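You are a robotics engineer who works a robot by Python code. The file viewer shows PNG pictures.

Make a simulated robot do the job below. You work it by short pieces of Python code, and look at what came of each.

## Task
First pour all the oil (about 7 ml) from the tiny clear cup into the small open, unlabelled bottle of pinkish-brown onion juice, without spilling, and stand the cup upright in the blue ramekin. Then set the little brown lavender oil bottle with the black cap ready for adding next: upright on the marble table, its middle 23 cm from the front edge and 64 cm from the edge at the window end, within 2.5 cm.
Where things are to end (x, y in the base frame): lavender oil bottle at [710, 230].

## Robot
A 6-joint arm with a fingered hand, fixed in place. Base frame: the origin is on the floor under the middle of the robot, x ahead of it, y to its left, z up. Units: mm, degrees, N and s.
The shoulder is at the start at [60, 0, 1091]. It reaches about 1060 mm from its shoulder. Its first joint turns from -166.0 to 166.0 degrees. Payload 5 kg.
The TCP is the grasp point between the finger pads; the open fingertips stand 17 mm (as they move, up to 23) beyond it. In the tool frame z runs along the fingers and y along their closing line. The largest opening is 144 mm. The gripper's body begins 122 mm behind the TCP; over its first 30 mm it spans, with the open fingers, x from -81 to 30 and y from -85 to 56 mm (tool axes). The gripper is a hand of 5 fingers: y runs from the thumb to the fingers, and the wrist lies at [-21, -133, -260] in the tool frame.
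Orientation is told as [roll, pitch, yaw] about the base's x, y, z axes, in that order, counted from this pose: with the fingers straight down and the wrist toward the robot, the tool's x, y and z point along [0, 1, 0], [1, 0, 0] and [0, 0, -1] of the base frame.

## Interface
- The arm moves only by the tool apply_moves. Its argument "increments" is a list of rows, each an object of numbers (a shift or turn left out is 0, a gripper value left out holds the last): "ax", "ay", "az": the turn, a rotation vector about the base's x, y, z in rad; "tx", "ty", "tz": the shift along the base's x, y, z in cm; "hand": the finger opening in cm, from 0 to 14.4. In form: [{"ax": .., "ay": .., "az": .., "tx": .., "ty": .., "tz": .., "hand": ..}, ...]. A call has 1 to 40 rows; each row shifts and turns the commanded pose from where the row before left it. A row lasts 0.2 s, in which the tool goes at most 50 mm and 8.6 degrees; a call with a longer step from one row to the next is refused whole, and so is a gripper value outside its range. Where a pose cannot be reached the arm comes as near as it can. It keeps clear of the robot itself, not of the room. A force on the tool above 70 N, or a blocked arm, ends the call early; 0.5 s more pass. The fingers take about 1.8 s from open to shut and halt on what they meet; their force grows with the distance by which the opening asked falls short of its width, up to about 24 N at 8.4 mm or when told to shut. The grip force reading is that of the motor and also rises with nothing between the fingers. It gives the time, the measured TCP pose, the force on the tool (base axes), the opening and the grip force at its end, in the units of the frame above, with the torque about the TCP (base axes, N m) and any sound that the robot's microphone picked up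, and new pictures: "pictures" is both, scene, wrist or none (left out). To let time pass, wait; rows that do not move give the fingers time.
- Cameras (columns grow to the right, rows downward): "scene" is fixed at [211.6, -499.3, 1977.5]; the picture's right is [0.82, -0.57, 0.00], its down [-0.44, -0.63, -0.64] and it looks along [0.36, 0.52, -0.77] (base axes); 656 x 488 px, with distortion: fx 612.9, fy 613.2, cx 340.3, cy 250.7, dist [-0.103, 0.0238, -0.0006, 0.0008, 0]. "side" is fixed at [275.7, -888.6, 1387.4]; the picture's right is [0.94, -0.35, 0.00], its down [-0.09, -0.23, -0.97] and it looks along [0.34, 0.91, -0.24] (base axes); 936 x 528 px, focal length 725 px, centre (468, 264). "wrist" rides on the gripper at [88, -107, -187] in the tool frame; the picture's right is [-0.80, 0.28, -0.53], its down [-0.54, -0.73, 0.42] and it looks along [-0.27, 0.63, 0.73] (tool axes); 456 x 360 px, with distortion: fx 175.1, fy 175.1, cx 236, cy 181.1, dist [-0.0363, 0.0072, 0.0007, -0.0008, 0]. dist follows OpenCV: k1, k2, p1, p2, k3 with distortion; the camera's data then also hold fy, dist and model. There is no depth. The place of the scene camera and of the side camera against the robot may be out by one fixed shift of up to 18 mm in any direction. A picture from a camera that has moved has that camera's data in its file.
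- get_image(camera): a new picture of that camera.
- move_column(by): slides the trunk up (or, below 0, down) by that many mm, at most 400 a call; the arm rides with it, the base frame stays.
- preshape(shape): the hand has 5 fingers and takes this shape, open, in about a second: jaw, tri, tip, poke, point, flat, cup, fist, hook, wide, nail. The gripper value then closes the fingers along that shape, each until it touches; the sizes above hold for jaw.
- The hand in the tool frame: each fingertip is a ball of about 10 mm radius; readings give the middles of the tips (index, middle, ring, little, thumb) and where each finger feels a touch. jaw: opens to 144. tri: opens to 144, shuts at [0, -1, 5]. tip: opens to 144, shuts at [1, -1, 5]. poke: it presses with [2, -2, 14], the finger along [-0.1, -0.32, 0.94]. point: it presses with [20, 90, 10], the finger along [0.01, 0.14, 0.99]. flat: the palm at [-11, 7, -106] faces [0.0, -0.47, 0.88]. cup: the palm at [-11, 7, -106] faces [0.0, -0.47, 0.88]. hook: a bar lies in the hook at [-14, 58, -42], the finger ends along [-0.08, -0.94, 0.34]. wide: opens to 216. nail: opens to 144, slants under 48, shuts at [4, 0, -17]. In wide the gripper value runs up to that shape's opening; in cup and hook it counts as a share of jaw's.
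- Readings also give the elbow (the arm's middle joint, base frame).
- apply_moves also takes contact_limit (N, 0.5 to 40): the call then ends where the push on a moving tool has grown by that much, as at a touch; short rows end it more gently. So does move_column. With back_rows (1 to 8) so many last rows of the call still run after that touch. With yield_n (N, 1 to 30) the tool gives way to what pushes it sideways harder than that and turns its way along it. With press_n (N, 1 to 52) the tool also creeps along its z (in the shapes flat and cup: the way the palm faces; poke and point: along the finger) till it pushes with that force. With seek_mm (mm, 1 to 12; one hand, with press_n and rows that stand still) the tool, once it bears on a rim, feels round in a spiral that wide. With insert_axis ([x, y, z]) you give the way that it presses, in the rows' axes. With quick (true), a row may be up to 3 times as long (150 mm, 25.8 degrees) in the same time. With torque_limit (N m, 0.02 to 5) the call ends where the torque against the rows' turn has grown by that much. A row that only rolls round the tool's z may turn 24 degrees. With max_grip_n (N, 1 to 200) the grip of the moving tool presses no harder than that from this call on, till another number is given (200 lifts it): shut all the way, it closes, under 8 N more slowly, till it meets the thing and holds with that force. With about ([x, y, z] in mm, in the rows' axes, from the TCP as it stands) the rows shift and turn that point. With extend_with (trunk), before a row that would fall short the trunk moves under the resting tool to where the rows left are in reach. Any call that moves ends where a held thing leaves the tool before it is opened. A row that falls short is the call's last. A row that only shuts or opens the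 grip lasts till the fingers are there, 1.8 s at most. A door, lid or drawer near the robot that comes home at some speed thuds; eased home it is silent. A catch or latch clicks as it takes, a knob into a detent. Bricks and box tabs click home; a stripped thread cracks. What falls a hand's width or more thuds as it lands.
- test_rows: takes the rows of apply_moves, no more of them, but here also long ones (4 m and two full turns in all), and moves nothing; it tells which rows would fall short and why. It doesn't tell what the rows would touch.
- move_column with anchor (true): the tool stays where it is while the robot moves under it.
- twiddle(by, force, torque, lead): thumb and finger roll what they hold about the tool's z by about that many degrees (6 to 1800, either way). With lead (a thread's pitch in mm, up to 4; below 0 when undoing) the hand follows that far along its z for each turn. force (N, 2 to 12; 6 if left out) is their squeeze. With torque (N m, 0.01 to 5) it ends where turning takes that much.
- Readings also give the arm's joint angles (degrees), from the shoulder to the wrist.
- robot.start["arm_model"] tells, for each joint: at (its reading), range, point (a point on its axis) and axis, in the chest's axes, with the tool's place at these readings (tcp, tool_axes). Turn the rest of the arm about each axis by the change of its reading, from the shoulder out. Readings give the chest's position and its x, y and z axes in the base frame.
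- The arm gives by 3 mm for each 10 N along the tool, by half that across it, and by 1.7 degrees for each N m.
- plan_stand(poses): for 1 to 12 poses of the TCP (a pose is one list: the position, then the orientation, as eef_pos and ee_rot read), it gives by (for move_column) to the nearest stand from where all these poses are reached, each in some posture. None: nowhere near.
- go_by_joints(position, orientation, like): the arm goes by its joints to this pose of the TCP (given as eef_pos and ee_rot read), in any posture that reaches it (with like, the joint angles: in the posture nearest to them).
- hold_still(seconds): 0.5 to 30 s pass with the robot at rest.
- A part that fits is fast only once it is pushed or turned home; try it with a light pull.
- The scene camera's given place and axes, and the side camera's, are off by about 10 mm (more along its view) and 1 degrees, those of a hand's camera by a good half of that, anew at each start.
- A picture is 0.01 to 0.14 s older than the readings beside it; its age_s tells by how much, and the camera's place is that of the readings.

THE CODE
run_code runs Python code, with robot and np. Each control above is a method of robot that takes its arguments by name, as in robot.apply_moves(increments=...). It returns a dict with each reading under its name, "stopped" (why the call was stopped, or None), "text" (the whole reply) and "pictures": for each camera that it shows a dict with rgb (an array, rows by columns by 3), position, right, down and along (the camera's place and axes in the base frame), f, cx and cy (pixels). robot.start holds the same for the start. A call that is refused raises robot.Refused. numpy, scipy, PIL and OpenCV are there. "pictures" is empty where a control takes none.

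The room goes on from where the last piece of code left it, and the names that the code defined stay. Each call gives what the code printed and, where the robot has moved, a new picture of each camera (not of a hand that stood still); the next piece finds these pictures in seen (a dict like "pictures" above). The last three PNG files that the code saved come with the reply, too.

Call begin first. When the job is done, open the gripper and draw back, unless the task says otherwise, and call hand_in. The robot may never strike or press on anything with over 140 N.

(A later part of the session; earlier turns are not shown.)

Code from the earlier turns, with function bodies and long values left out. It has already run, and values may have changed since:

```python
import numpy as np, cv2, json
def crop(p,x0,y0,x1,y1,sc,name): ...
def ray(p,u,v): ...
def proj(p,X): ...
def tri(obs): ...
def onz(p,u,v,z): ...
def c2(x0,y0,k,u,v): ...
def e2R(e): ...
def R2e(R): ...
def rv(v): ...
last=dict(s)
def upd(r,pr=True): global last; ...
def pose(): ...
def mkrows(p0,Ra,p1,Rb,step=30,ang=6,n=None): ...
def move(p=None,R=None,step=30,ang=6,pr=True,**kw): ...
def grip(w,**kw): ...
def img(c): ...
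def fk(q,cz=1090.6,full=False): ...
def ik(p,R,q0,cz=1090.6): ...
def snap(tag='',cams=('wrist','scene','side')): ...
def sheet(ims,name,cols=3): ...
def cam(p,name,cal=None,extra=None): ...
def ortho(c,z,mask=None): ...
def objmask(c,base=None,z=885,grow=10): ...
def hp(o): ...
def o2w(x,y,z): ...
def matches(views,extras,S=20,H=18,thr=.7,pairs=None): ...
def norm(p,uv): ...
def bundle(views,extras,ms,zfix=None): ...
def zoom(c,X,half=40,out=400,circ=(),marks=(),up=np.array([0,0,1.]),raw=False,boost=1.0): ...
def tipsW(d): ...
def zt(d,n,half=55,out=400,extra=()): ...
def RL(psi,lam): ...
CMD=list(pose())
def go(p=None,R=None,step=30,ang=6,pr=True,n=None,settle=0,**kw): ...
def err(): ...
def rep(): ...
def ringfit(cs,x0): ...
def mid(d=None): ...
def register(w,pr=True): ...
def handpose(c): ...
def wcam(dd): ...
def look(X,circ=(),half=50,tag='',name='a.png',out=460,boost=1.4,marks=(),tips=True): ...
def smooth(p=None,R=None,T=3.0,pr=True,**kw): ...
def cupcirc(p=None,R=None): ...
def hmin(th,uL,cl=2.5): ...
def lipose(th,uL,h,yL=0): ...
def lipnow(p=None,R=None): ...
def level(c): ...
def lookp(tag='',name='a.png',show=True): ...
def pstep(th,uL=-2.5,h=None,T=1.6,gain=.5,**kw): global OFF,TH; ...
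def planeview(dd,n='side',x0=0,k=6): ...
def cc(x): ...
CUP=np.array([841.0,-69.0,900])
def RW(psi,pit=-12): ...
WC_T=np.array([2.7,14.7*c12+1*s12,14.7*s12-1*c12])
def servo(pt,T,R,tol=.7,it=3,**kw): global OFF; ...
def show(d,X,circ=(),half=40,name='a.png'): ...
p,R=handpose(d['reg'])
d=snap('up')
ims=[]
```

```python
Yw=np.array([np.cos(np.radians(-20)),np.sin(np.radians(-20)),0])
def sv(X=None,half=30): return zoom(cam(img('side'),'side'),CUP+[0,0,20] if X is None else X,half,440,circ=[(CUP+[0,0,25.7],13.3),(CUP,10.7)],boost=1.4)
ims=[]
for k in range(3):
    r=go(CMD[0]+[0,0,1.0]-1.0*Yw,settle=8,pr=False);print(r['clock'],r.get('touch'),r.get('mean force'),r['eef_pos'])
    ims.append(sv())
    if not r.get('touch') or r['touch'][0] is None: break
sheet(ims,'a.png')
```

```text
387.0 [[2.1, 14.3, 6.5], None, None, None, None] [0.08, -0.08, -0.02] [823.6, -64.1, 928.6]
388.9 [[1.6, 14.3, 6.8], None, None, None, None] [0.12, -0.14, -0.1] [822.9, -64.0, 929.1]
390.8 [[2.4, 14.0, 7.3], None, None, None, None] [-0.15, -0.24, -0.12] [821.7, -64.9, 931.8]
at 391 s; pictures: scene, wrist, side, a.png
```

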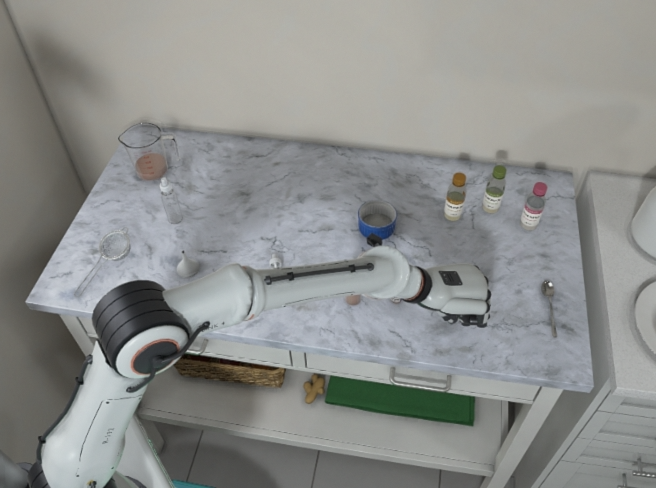

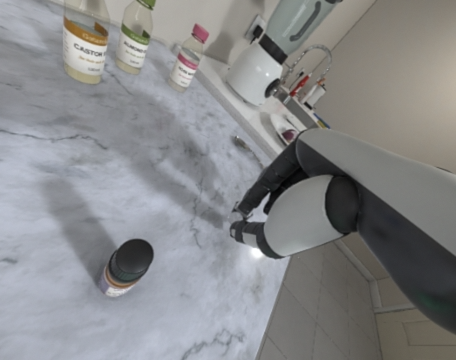

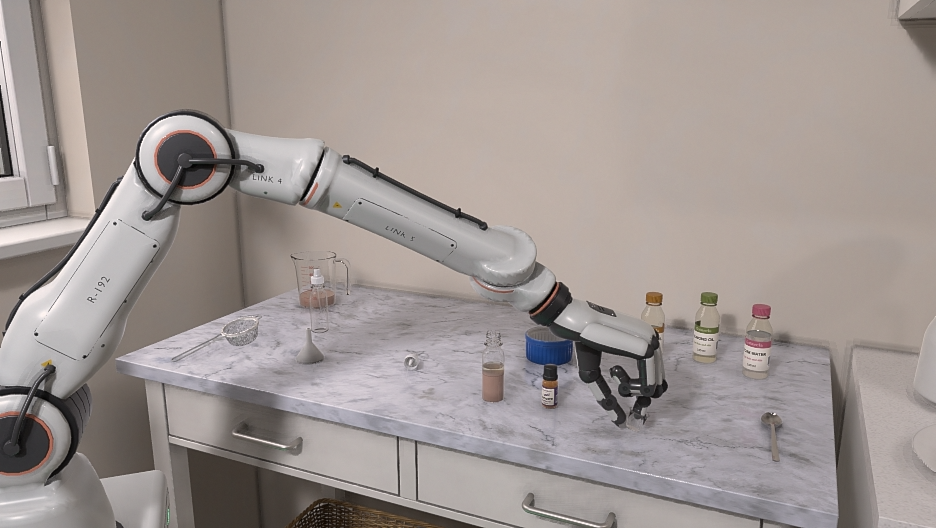

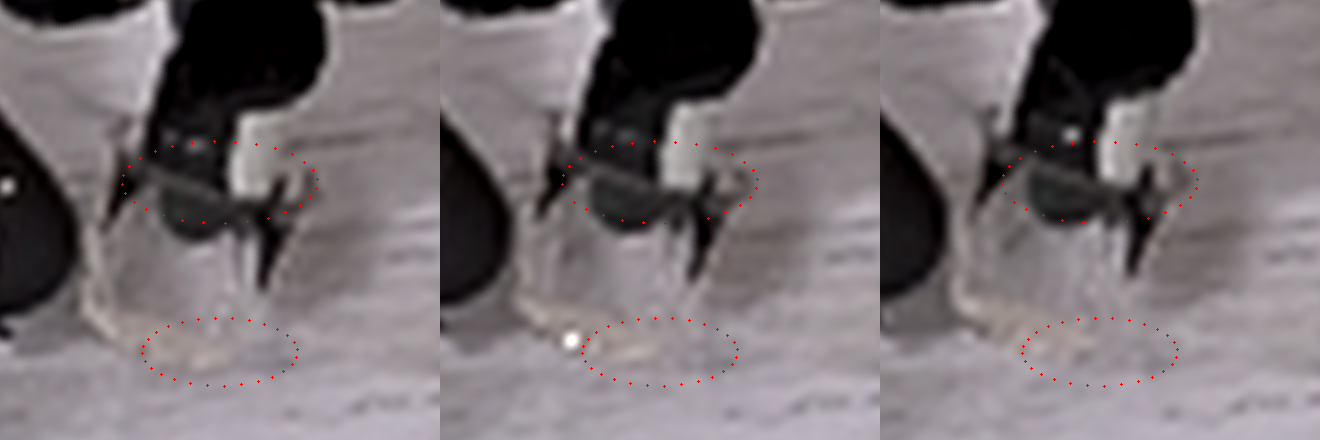

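```python
IB=np.array([1.5,13.3,6.1])
pb=CMD[0]+CMD[1]@IB
Rn=RW(-20,-21)
print(ik(pb-Rn@IB,Rn,last['joint angles'],1016))
smooth(pb+[0,0,1.2]-Rn@IB,Rn,T=3)
ims=[sv()]
for k in range(5):
    r=upd(robot.hold_still(seconds=4),False);print(r['clock'],r.get('touch'),r.get('mean force'))
    ims.append(sv())
    if not r.get('touch') or r['touch'][0] is None: break
sheet(ims,'a.png')
```

```text
(array([  0.79,  25.21,   0.  ,  98.41, -95.09,  18.74,  96.12]), np.float64(1.9946787179611383e-12))
None p [822.1, -65.6, 930.0] err [ 0.95 -3.42 -1.4 ] [-0.31 -0.31  0.03] F [0.1, -0.4, -0.2] g 7.5 0.1 q [1.0, 25.0, 0.0, 98.8, -97.7, 18.7, 98.5] cz 1015.8
398.5 [[1.6, 14.8, 8.1], None, None, None, None] [0.02, 0.14, -0.08]
402.6 None [-0.02, -0.09, -0.18]
at 403 s; pictures: scene, wrist, side, a.png
```

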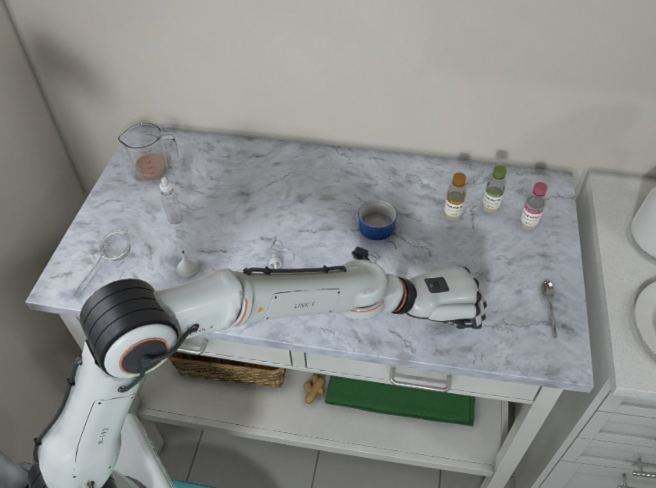

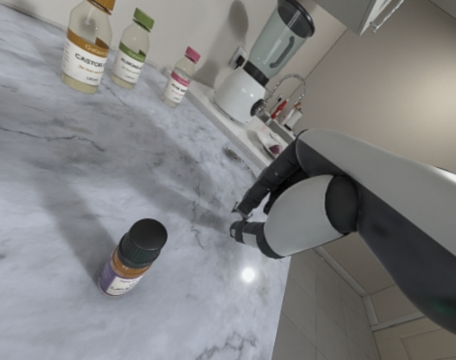

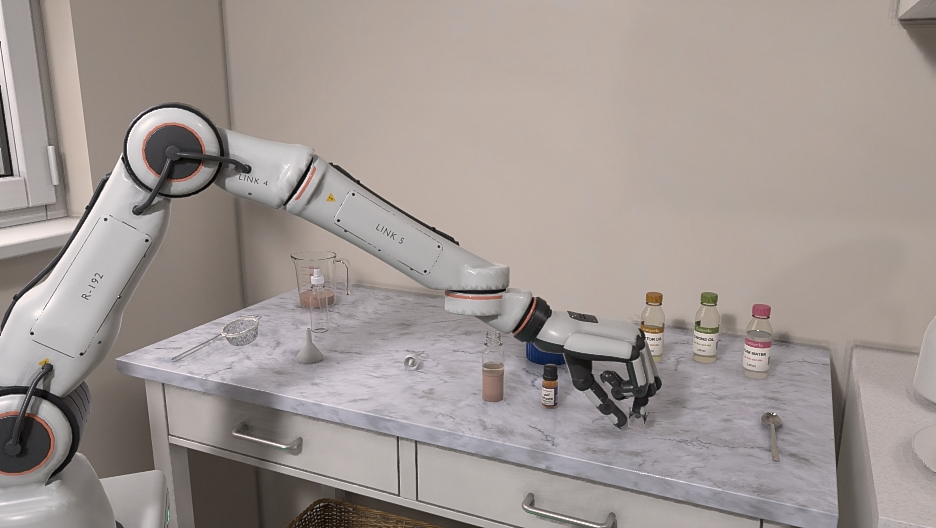

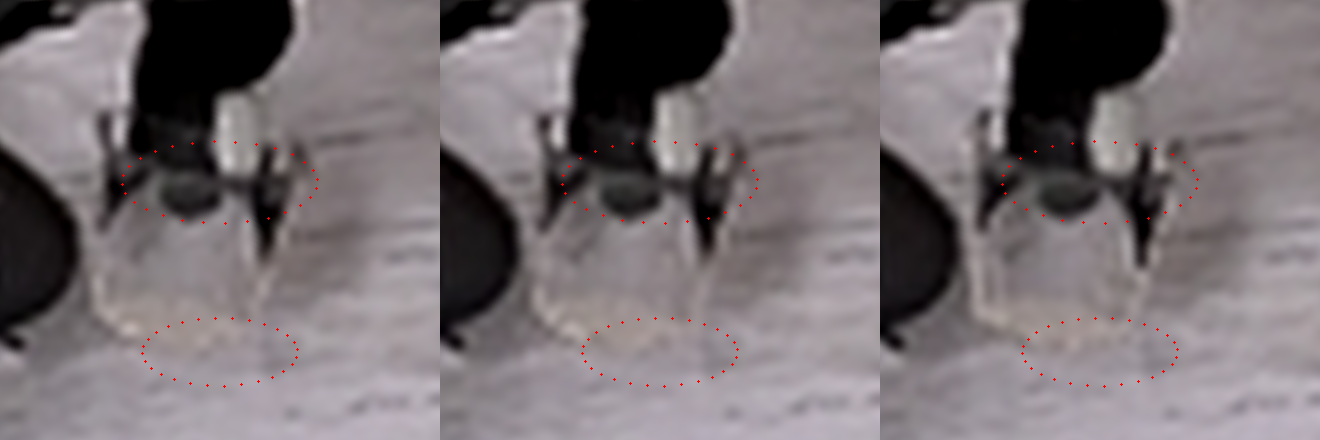

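```python
for k in range(3):
    r=upd(robot.hold_still(seconds=2),False);print(r['clock'],r.get('touch'),r.get('mean force'))
d=snap('up');d['reg']=register(d['wrist'])[0];p,R=handpose(d['reg']);print(p+R@IB-CUP)
show(d,CUP+[0,0,20],[(CUP+[0,0,25.7],13.3),(CUP,10.7)],half=35)
```

```text
404.6 None [0.07, 0.01, -0.1]
406.6 None [0.17, 0.05, 0.03]
408.6 None [0.07, -0.08, -0.15]
reg 240 0.32 [ 0.41  0.43 -0.32  0.01  0.04 -0.02]
[-4.38  1.22 29.5 ]
at 409 s; pictures: scene, wrist, side, a.png
```

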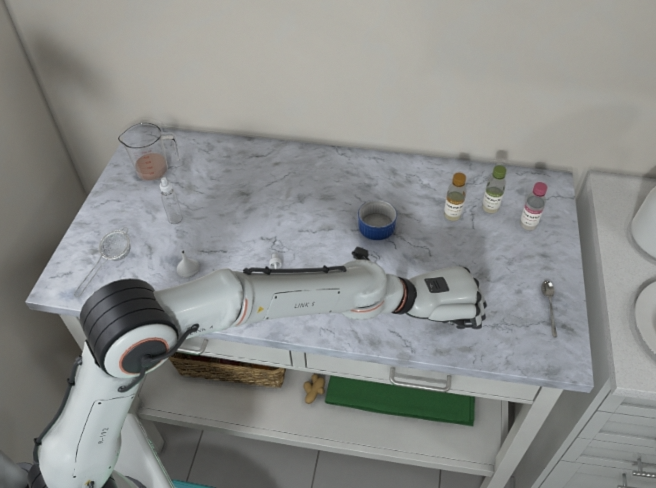

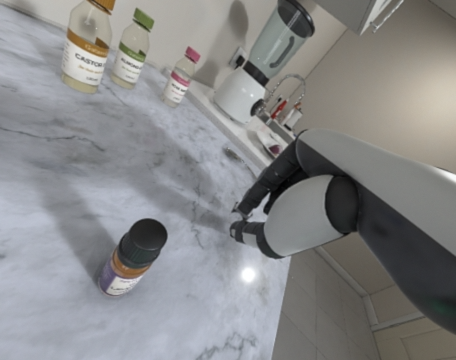

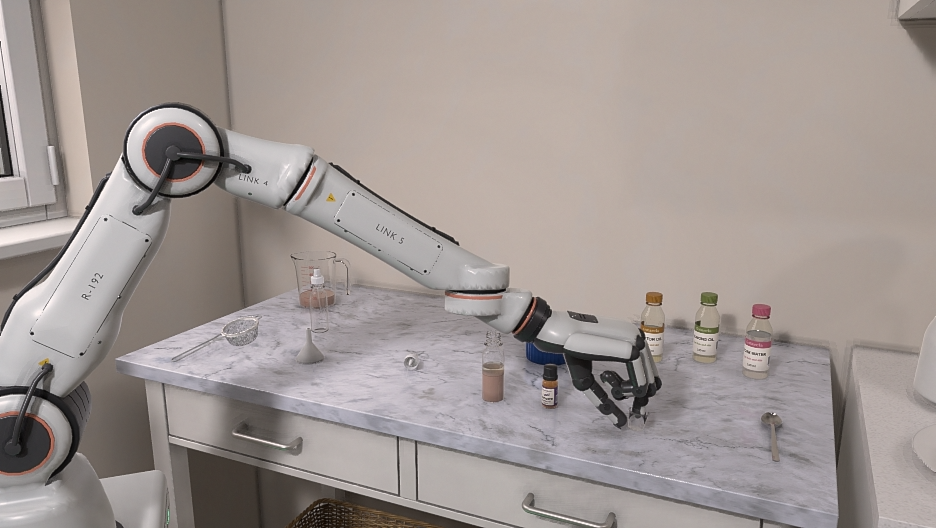

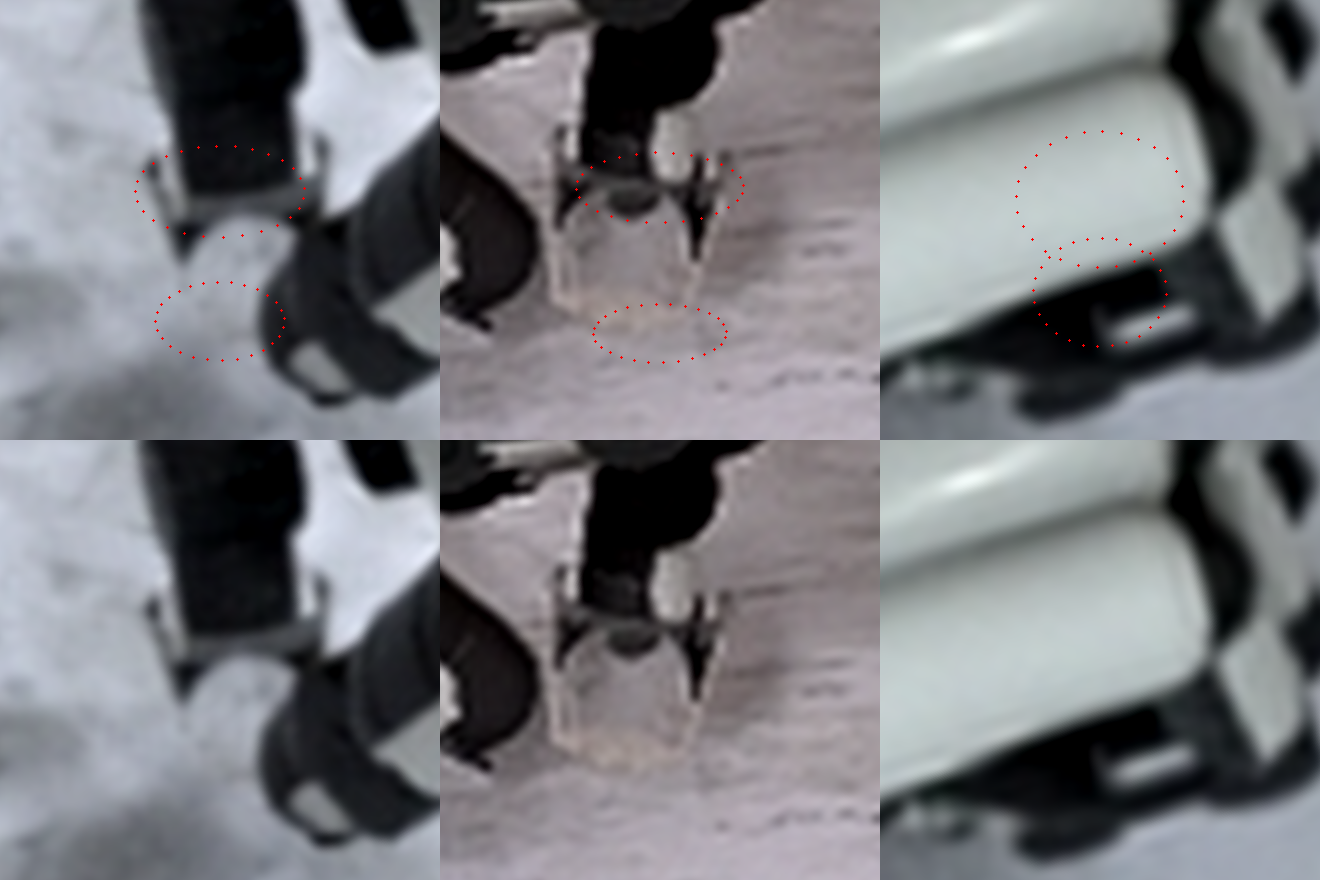

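```python
ims=[]
for k in range(6):
    r=upd(robot.hold_still(seconds=6),False);print(r['clock'],r.get('touch'),r.get('mean force'),r.get('sound'))
    ims.append(sv())
sheet(ims,'a.png')
```

```text
415.1 None [0.05, -0.04, -0.05] None
421.1 None [-0.02, 0.04, -0.04] None
427.1 None [-0.02, 0.05, -0.13] None
433.1 None [0.01, 0.06, 0.02] None
439.1 None [-0.12, 0.01, 0.09] None
445.1 None [0.02, 0.03, -0.07] None
at 445 s; pictures: scene, wrist, side, a.png
```

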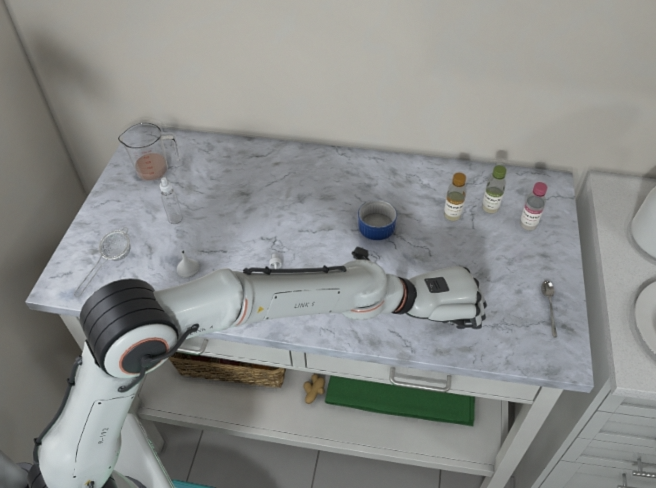

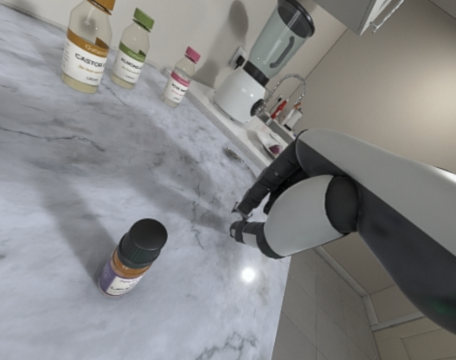

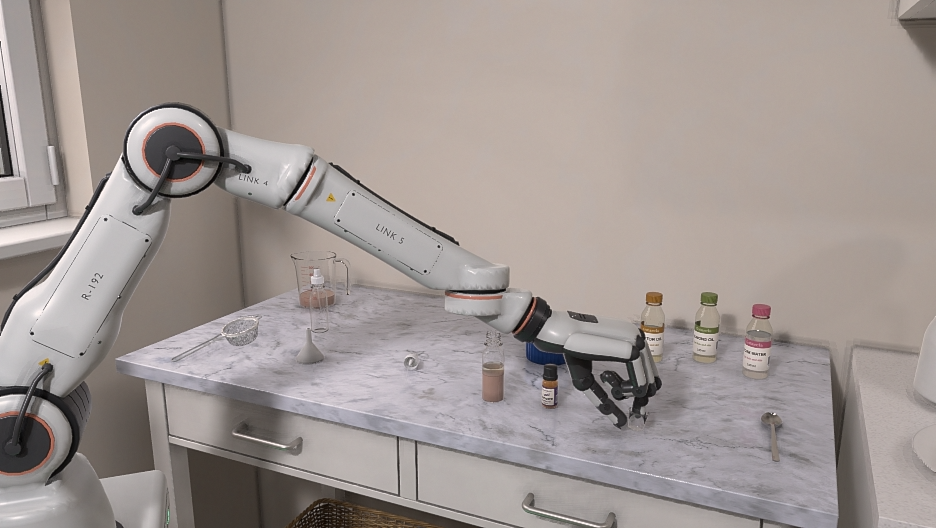

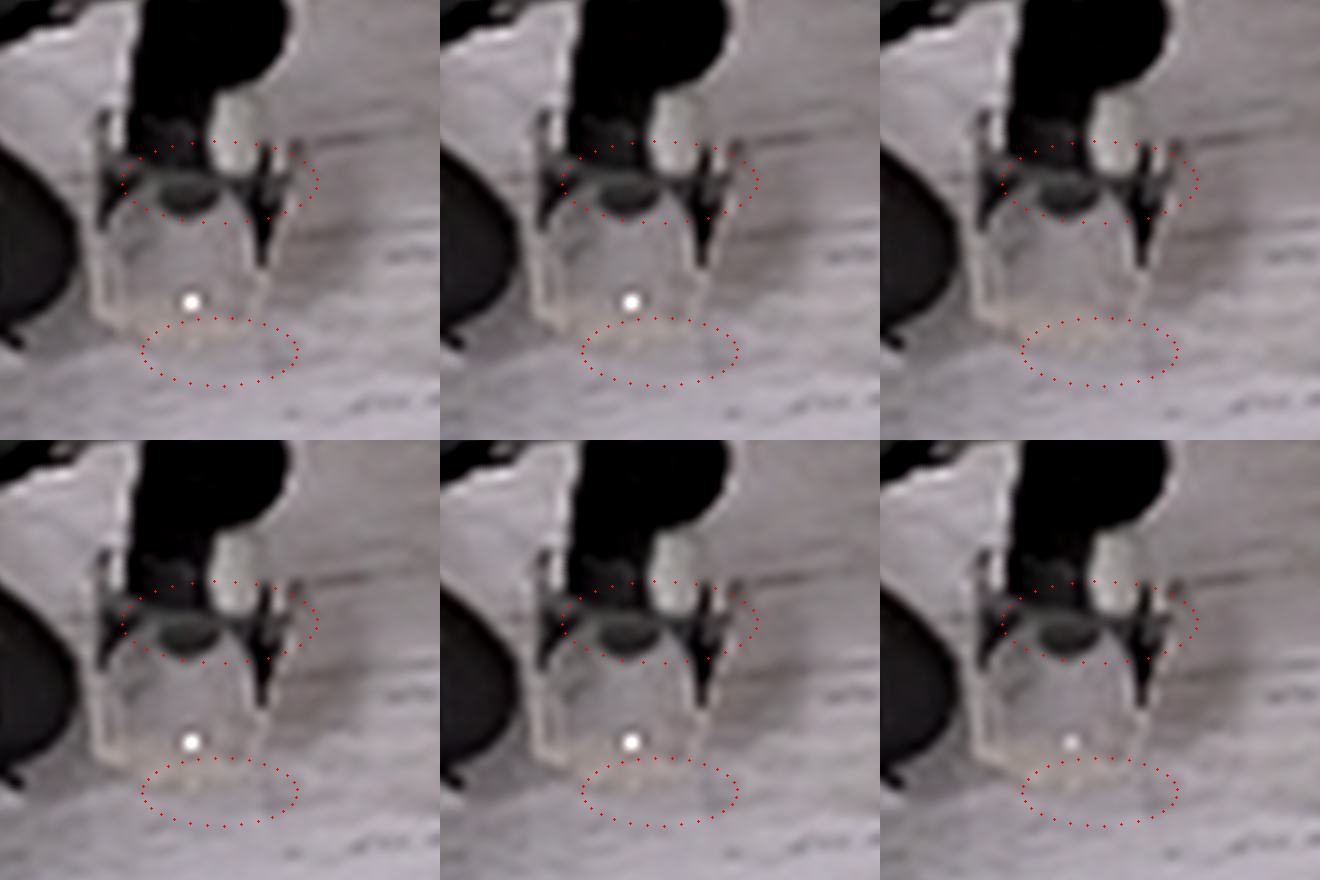

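```python
smooth(CMD[0]+[0,0,-3],T=1.2)
ims=[sv()]
for w in (3.9,8,3.9,8):
    r=upd(robot.apply_moves(increments=[dict(hand=w/10),{},{},{},{}],max_grip_n=1),False);print(w,r['grip_width'],r.get('touch'),r['stopped'],r['fingertips'][0],r['fingertips'][4])
    ims.append(sv())
sheet(ims,'a.png')
```

```text
None p [822.0, -64.1, 928.1] err [ 0.85 -1.92 -0.3 ] [-0.35 -0.41  0.03] F [-0.3, 0.4, 0.2] g 7.0 0.0 q [0.9, 25.2, 0.0, 98.9, -98.8, 18.8, 99.6] cz 1015.8
3.9 3.9 None None [2.7, 12.4, 5.5] [-0.7, -14.2, 4.6]
8 7.6 None None [2.2, 14.3, 5.5] [0.3, -16.6, 3.7]
3.9 3.9 None None [2.1, 12.2, 5.1] [-0.3, -14.0, 3.9]
8 6.9 None None [2.2, 12.8, 5.8] [0.5, -15.7, 4.1]
at 452 s; pictures: scene, wrist, side, a.png
```

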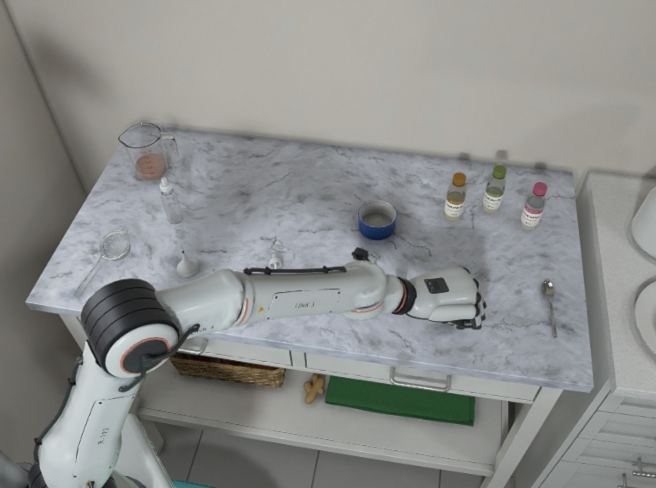

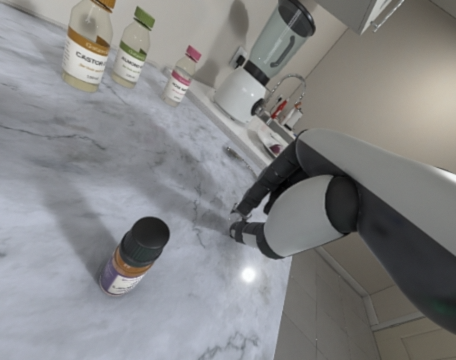

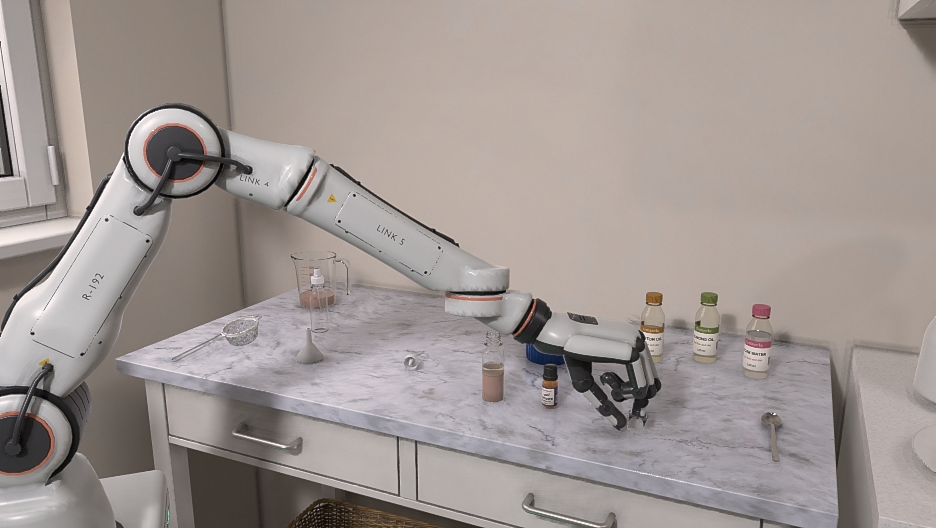

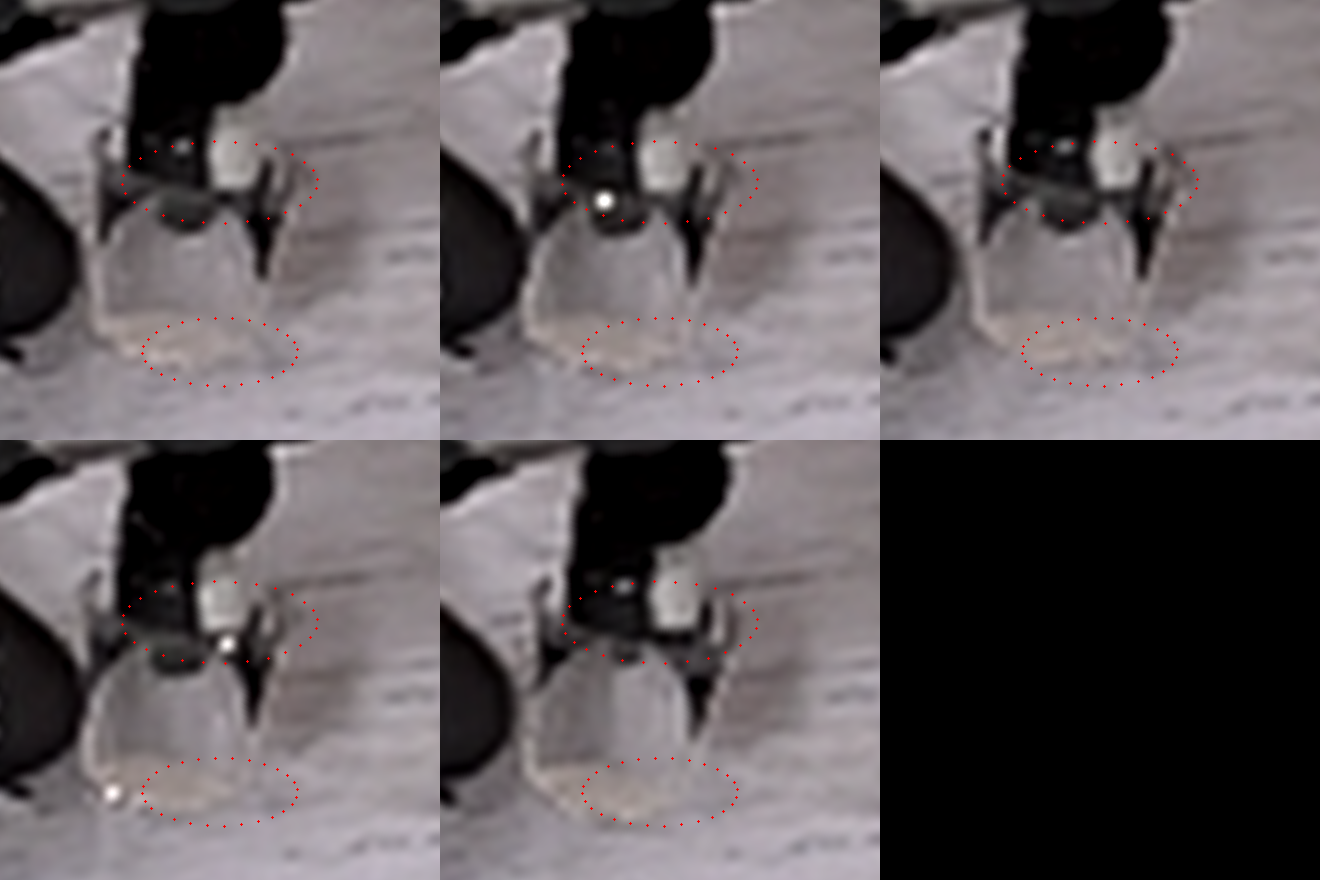

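```python
ims=[]
for w in (3.5,8,3.5,8,3.5,8):
    r=upd(robot.apply_moves(increments=[dict(hand=w/10),{},{},{},{}],max_grip_n=1),False);print(w,r['grip_width'],r.get('touch'),r['stopped'],r['fingertips'][0],r['fingertips'][4])
    ims.append(sv())
sheet(ims,'a.png')
```

```text
3.5 3.0 None None [2.1, 11.8, 6.0] [0.1, -13.0, 3.9]
8 6.3 None None [1.7, 13.8, 6.4] [0.0, -14.2, 4.6]
3.5 2.8 None None [2.4, 11.8, 6.2] [0.1, -12.9, 4.2]
8 6.1 None None [1.8, 12.6, 6.0] [0.6, -15.0, 4.1]
3.5 6.6 None None [1.3, 12.3, 5.5] [-0.2, -13.2, 2.9]
8 8.6 None None [1.2, 13.8, 5.9] [0.1, -15.1, 4.4]
at 459 s; pictures: scene, wrist, side, a.png
```

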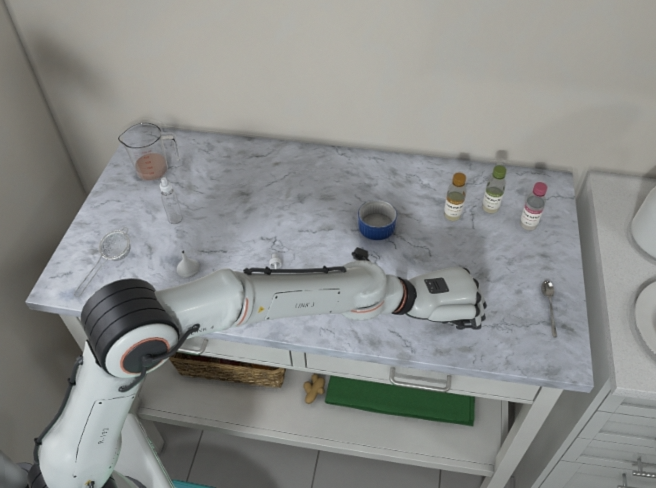

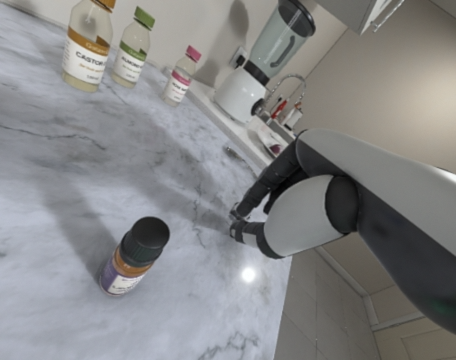

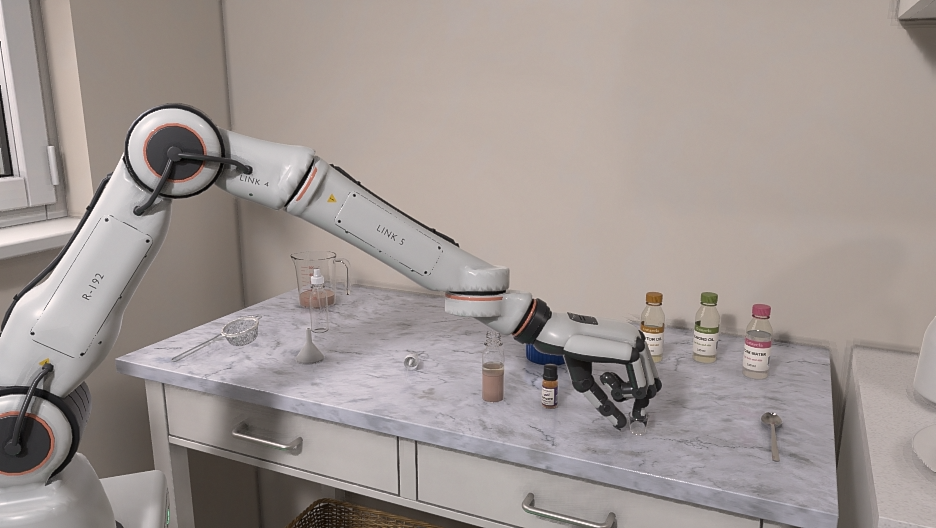

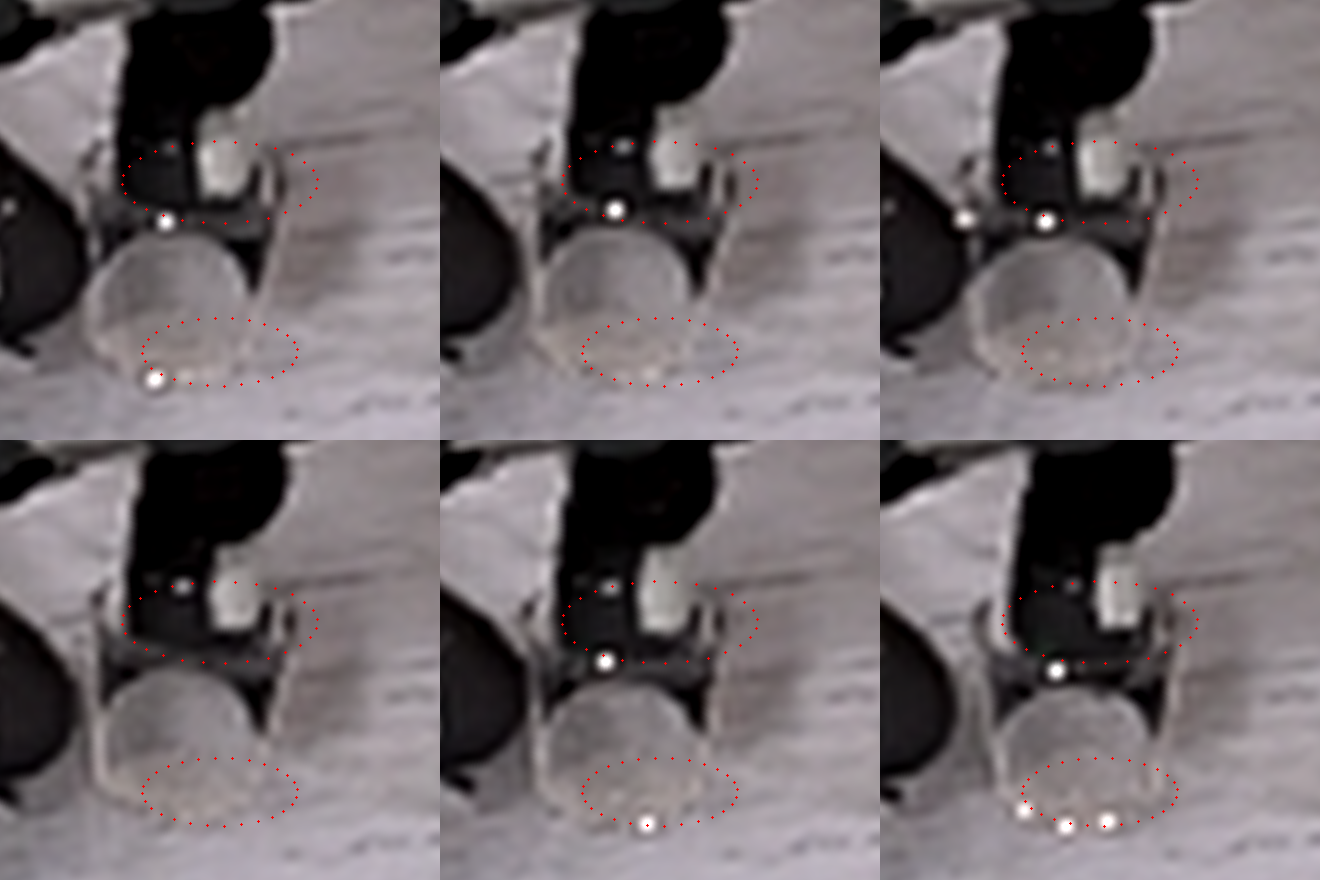

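```python
ims=[]
for dz in (1.5,1.5,3):
    r=go(CMD[0]+[0,0,dz],step=.75,settle=3,pr=False);print(r.get('touch'),r['eef_pos'])
    ims.append(sv())
sheet(ims,'a.png')
```

```text
None [823.4, -65.6, 928.7]
None [823.7, -63.8, 930.0]
None [823.2, -62.9, 933.8]
at 463 s; pictures: scene, wrist, side, a.png
```

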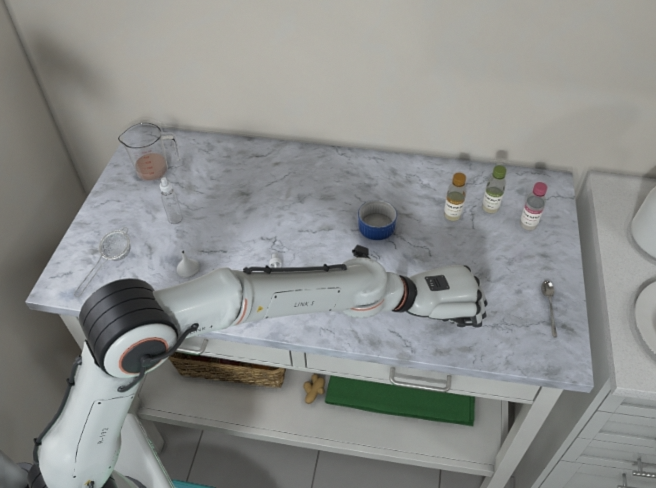

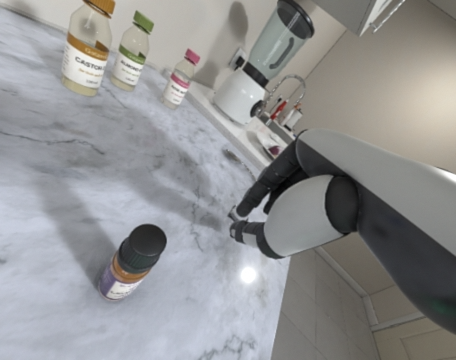

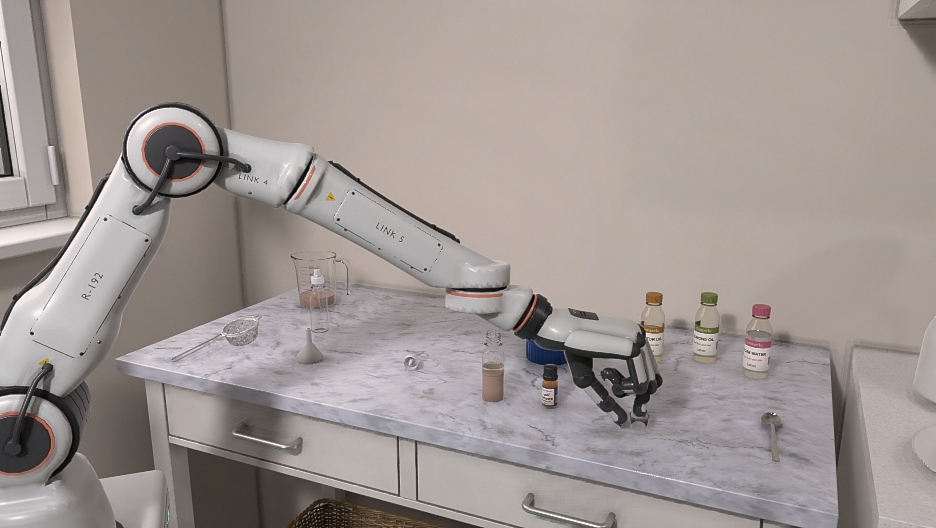

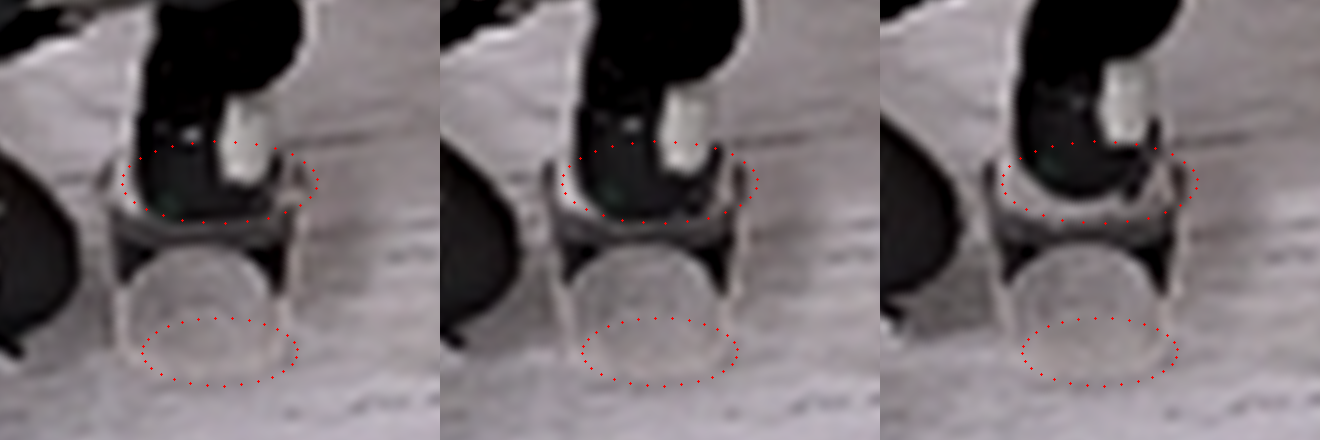

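```python
go(CMD[0]+[0,0,15],step=3,pr=False)
go(CMD[0]+[0,0,45],step=10,pr=False)
Rh=RW(-20,-2)
go([830,-85,990],Rh,ang=3,settle=2)
upd(robot.apply_moves(increments=[dict(hand=3.8),{},{}]))
d1=snap('c3');w1,_=register(d1['wrist'])
cs=[w1,cam(d1['side'],'side')]
def rimfit(cs,x0,z=925.7,r=13.4):
    x=ringfit(cs,np.r_[x0[:2],z,r]);return x
cr=rimfit(cs,[839,-68]);print(cr)
sheet([zoom(c,CUP+[0,0,13],28,460,boost=1.5,circ=[(np.r_[cr[:2],925.7],13.5),(np.r_[cr[:2],900],10.7)]) for c in cs],'a.png')
```

```text
None p [831.1, -87.4, 988.9] err [ 1.1 -2.4 -1.1] [-0.48 -0.15 -0.02] F [-0.1, 0.5, -0.8] g 8.7 0.1 q [5.1, 31.9, 0.0, 70.5, -27.3, 46.7, 10.9] cz 1015.8
{'stopped': None, 'clock': 469.0, 'eef_pos': [831.2, -87.3, 988.8], 'ee_rot': [-0.5, -2.4, -19.9], 'contact_force': [0.2, 0.9, 0.2], 'grip_width': 37.1, 'grasp_force': 0.0, 'joint angles': [5.1, 31.9, 0.0, 70.6, -27.3, 46.6, 11.0]}
reg 309 0.31 [ 1.7   0.19 -0.08 -0.03 -0.01  0.07]
[838.42 -68.76 925.11  13.35]
at 470 s; pictures: scene, wrist, side, a.png
```

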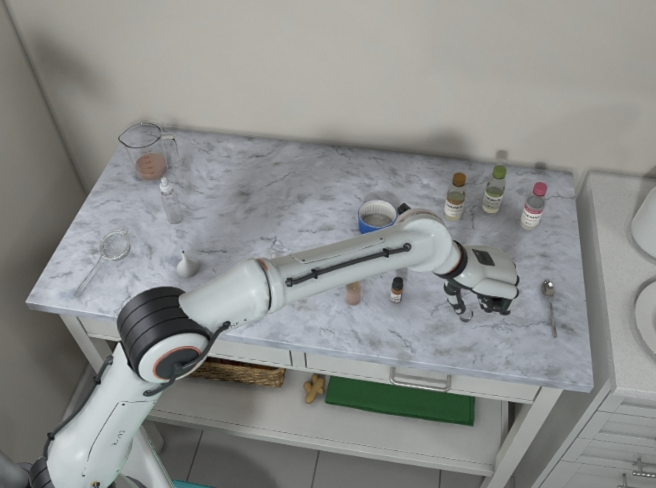

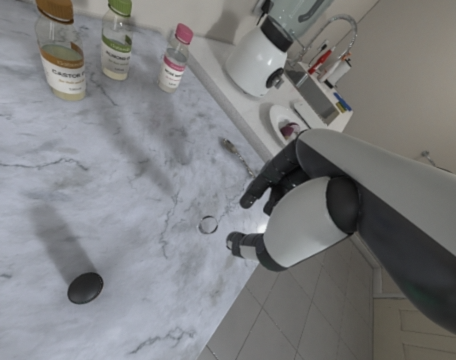

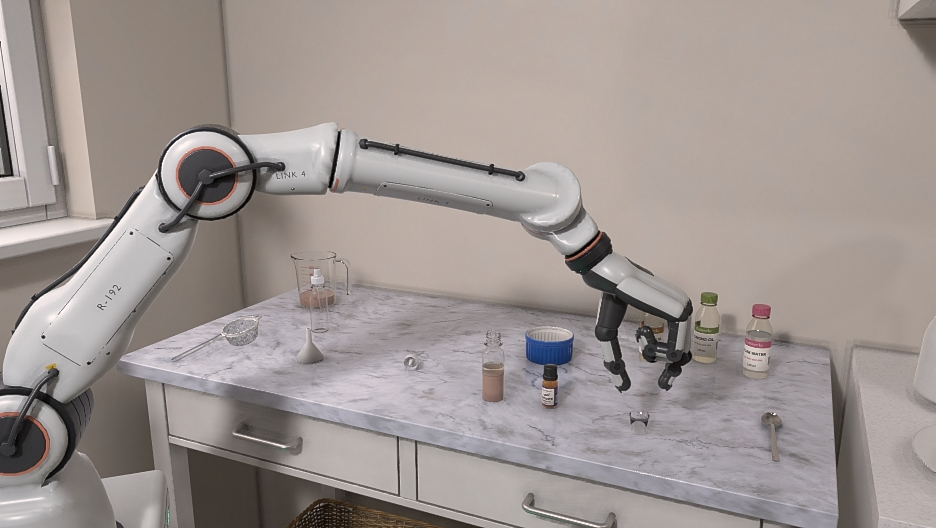

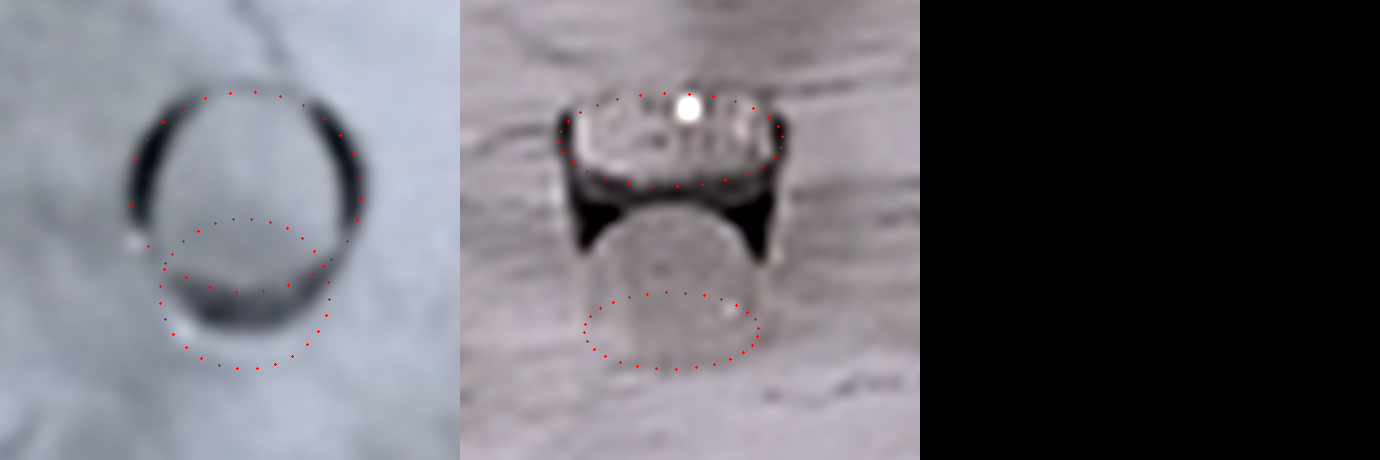

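```python
CUP=np.array([838.6,-68.6,900]);HP=np.array([0.7,-1.0,5.0])
d=servo(CUP+[0,0,45],HP,Rh,it=1)
d=servo(CUP+[0,0,28.7],HP,Rh,tol=.6,it=4,contact_limit=2)
upd(robot.apply_moves(increments=[dict(hand=3.1),{},{}],max_grip_n=2.5))
d=snap('hi');show(d,CUP+[0,0,22],[(CUP+[0,0,25.7],13.5)],half=40);print(d['tips'][[0,4]],last.get('touch'))
```

```text
servo err [ 1.21 -0.73  0.16] read [ 0.88 -0.61  1.26] None [0.4, 0.04, 0.06]
servo err [ 0.96 -0.62 -0.41] read [ 1.59 -0.72 -0.64] None [0.39, -0.17, -0.18]
servo err [ 0.98 -0.62 -0.46] read [ 1.59 -0.72 -0.64] None [-0.09, 0.07, -0.2]
servo err [-0.96  1.18  0.44] read [-1.11  1.08  0.56] None [0.13, -0.06, -0.15]
servo err [ 0.4  -0.07 -0.7 ] read [-0.81 -0.62 -0.54] None [0.06, 0.13, -0.15]
{'stopped': None, 'clock': 479.3, 'eef_pos': [838.3, -70.1, 933.1], 'ee_rot': [-0.5, -2.5, -20.0], 'contact_force': [-0.2, 0.3, 0.4], 'grip_width': 33.1, 'grasp_force': 0.1, 'joint angles': [3.5, 35.0, 0.0, 73.7, -29.4, 40.1, 18.3]}
[[  0.4  26.1   5.2]
 [ -0.2 -26.9   4.4]] None
at 480 s; pictures: scene, wrist, side, a.png
```

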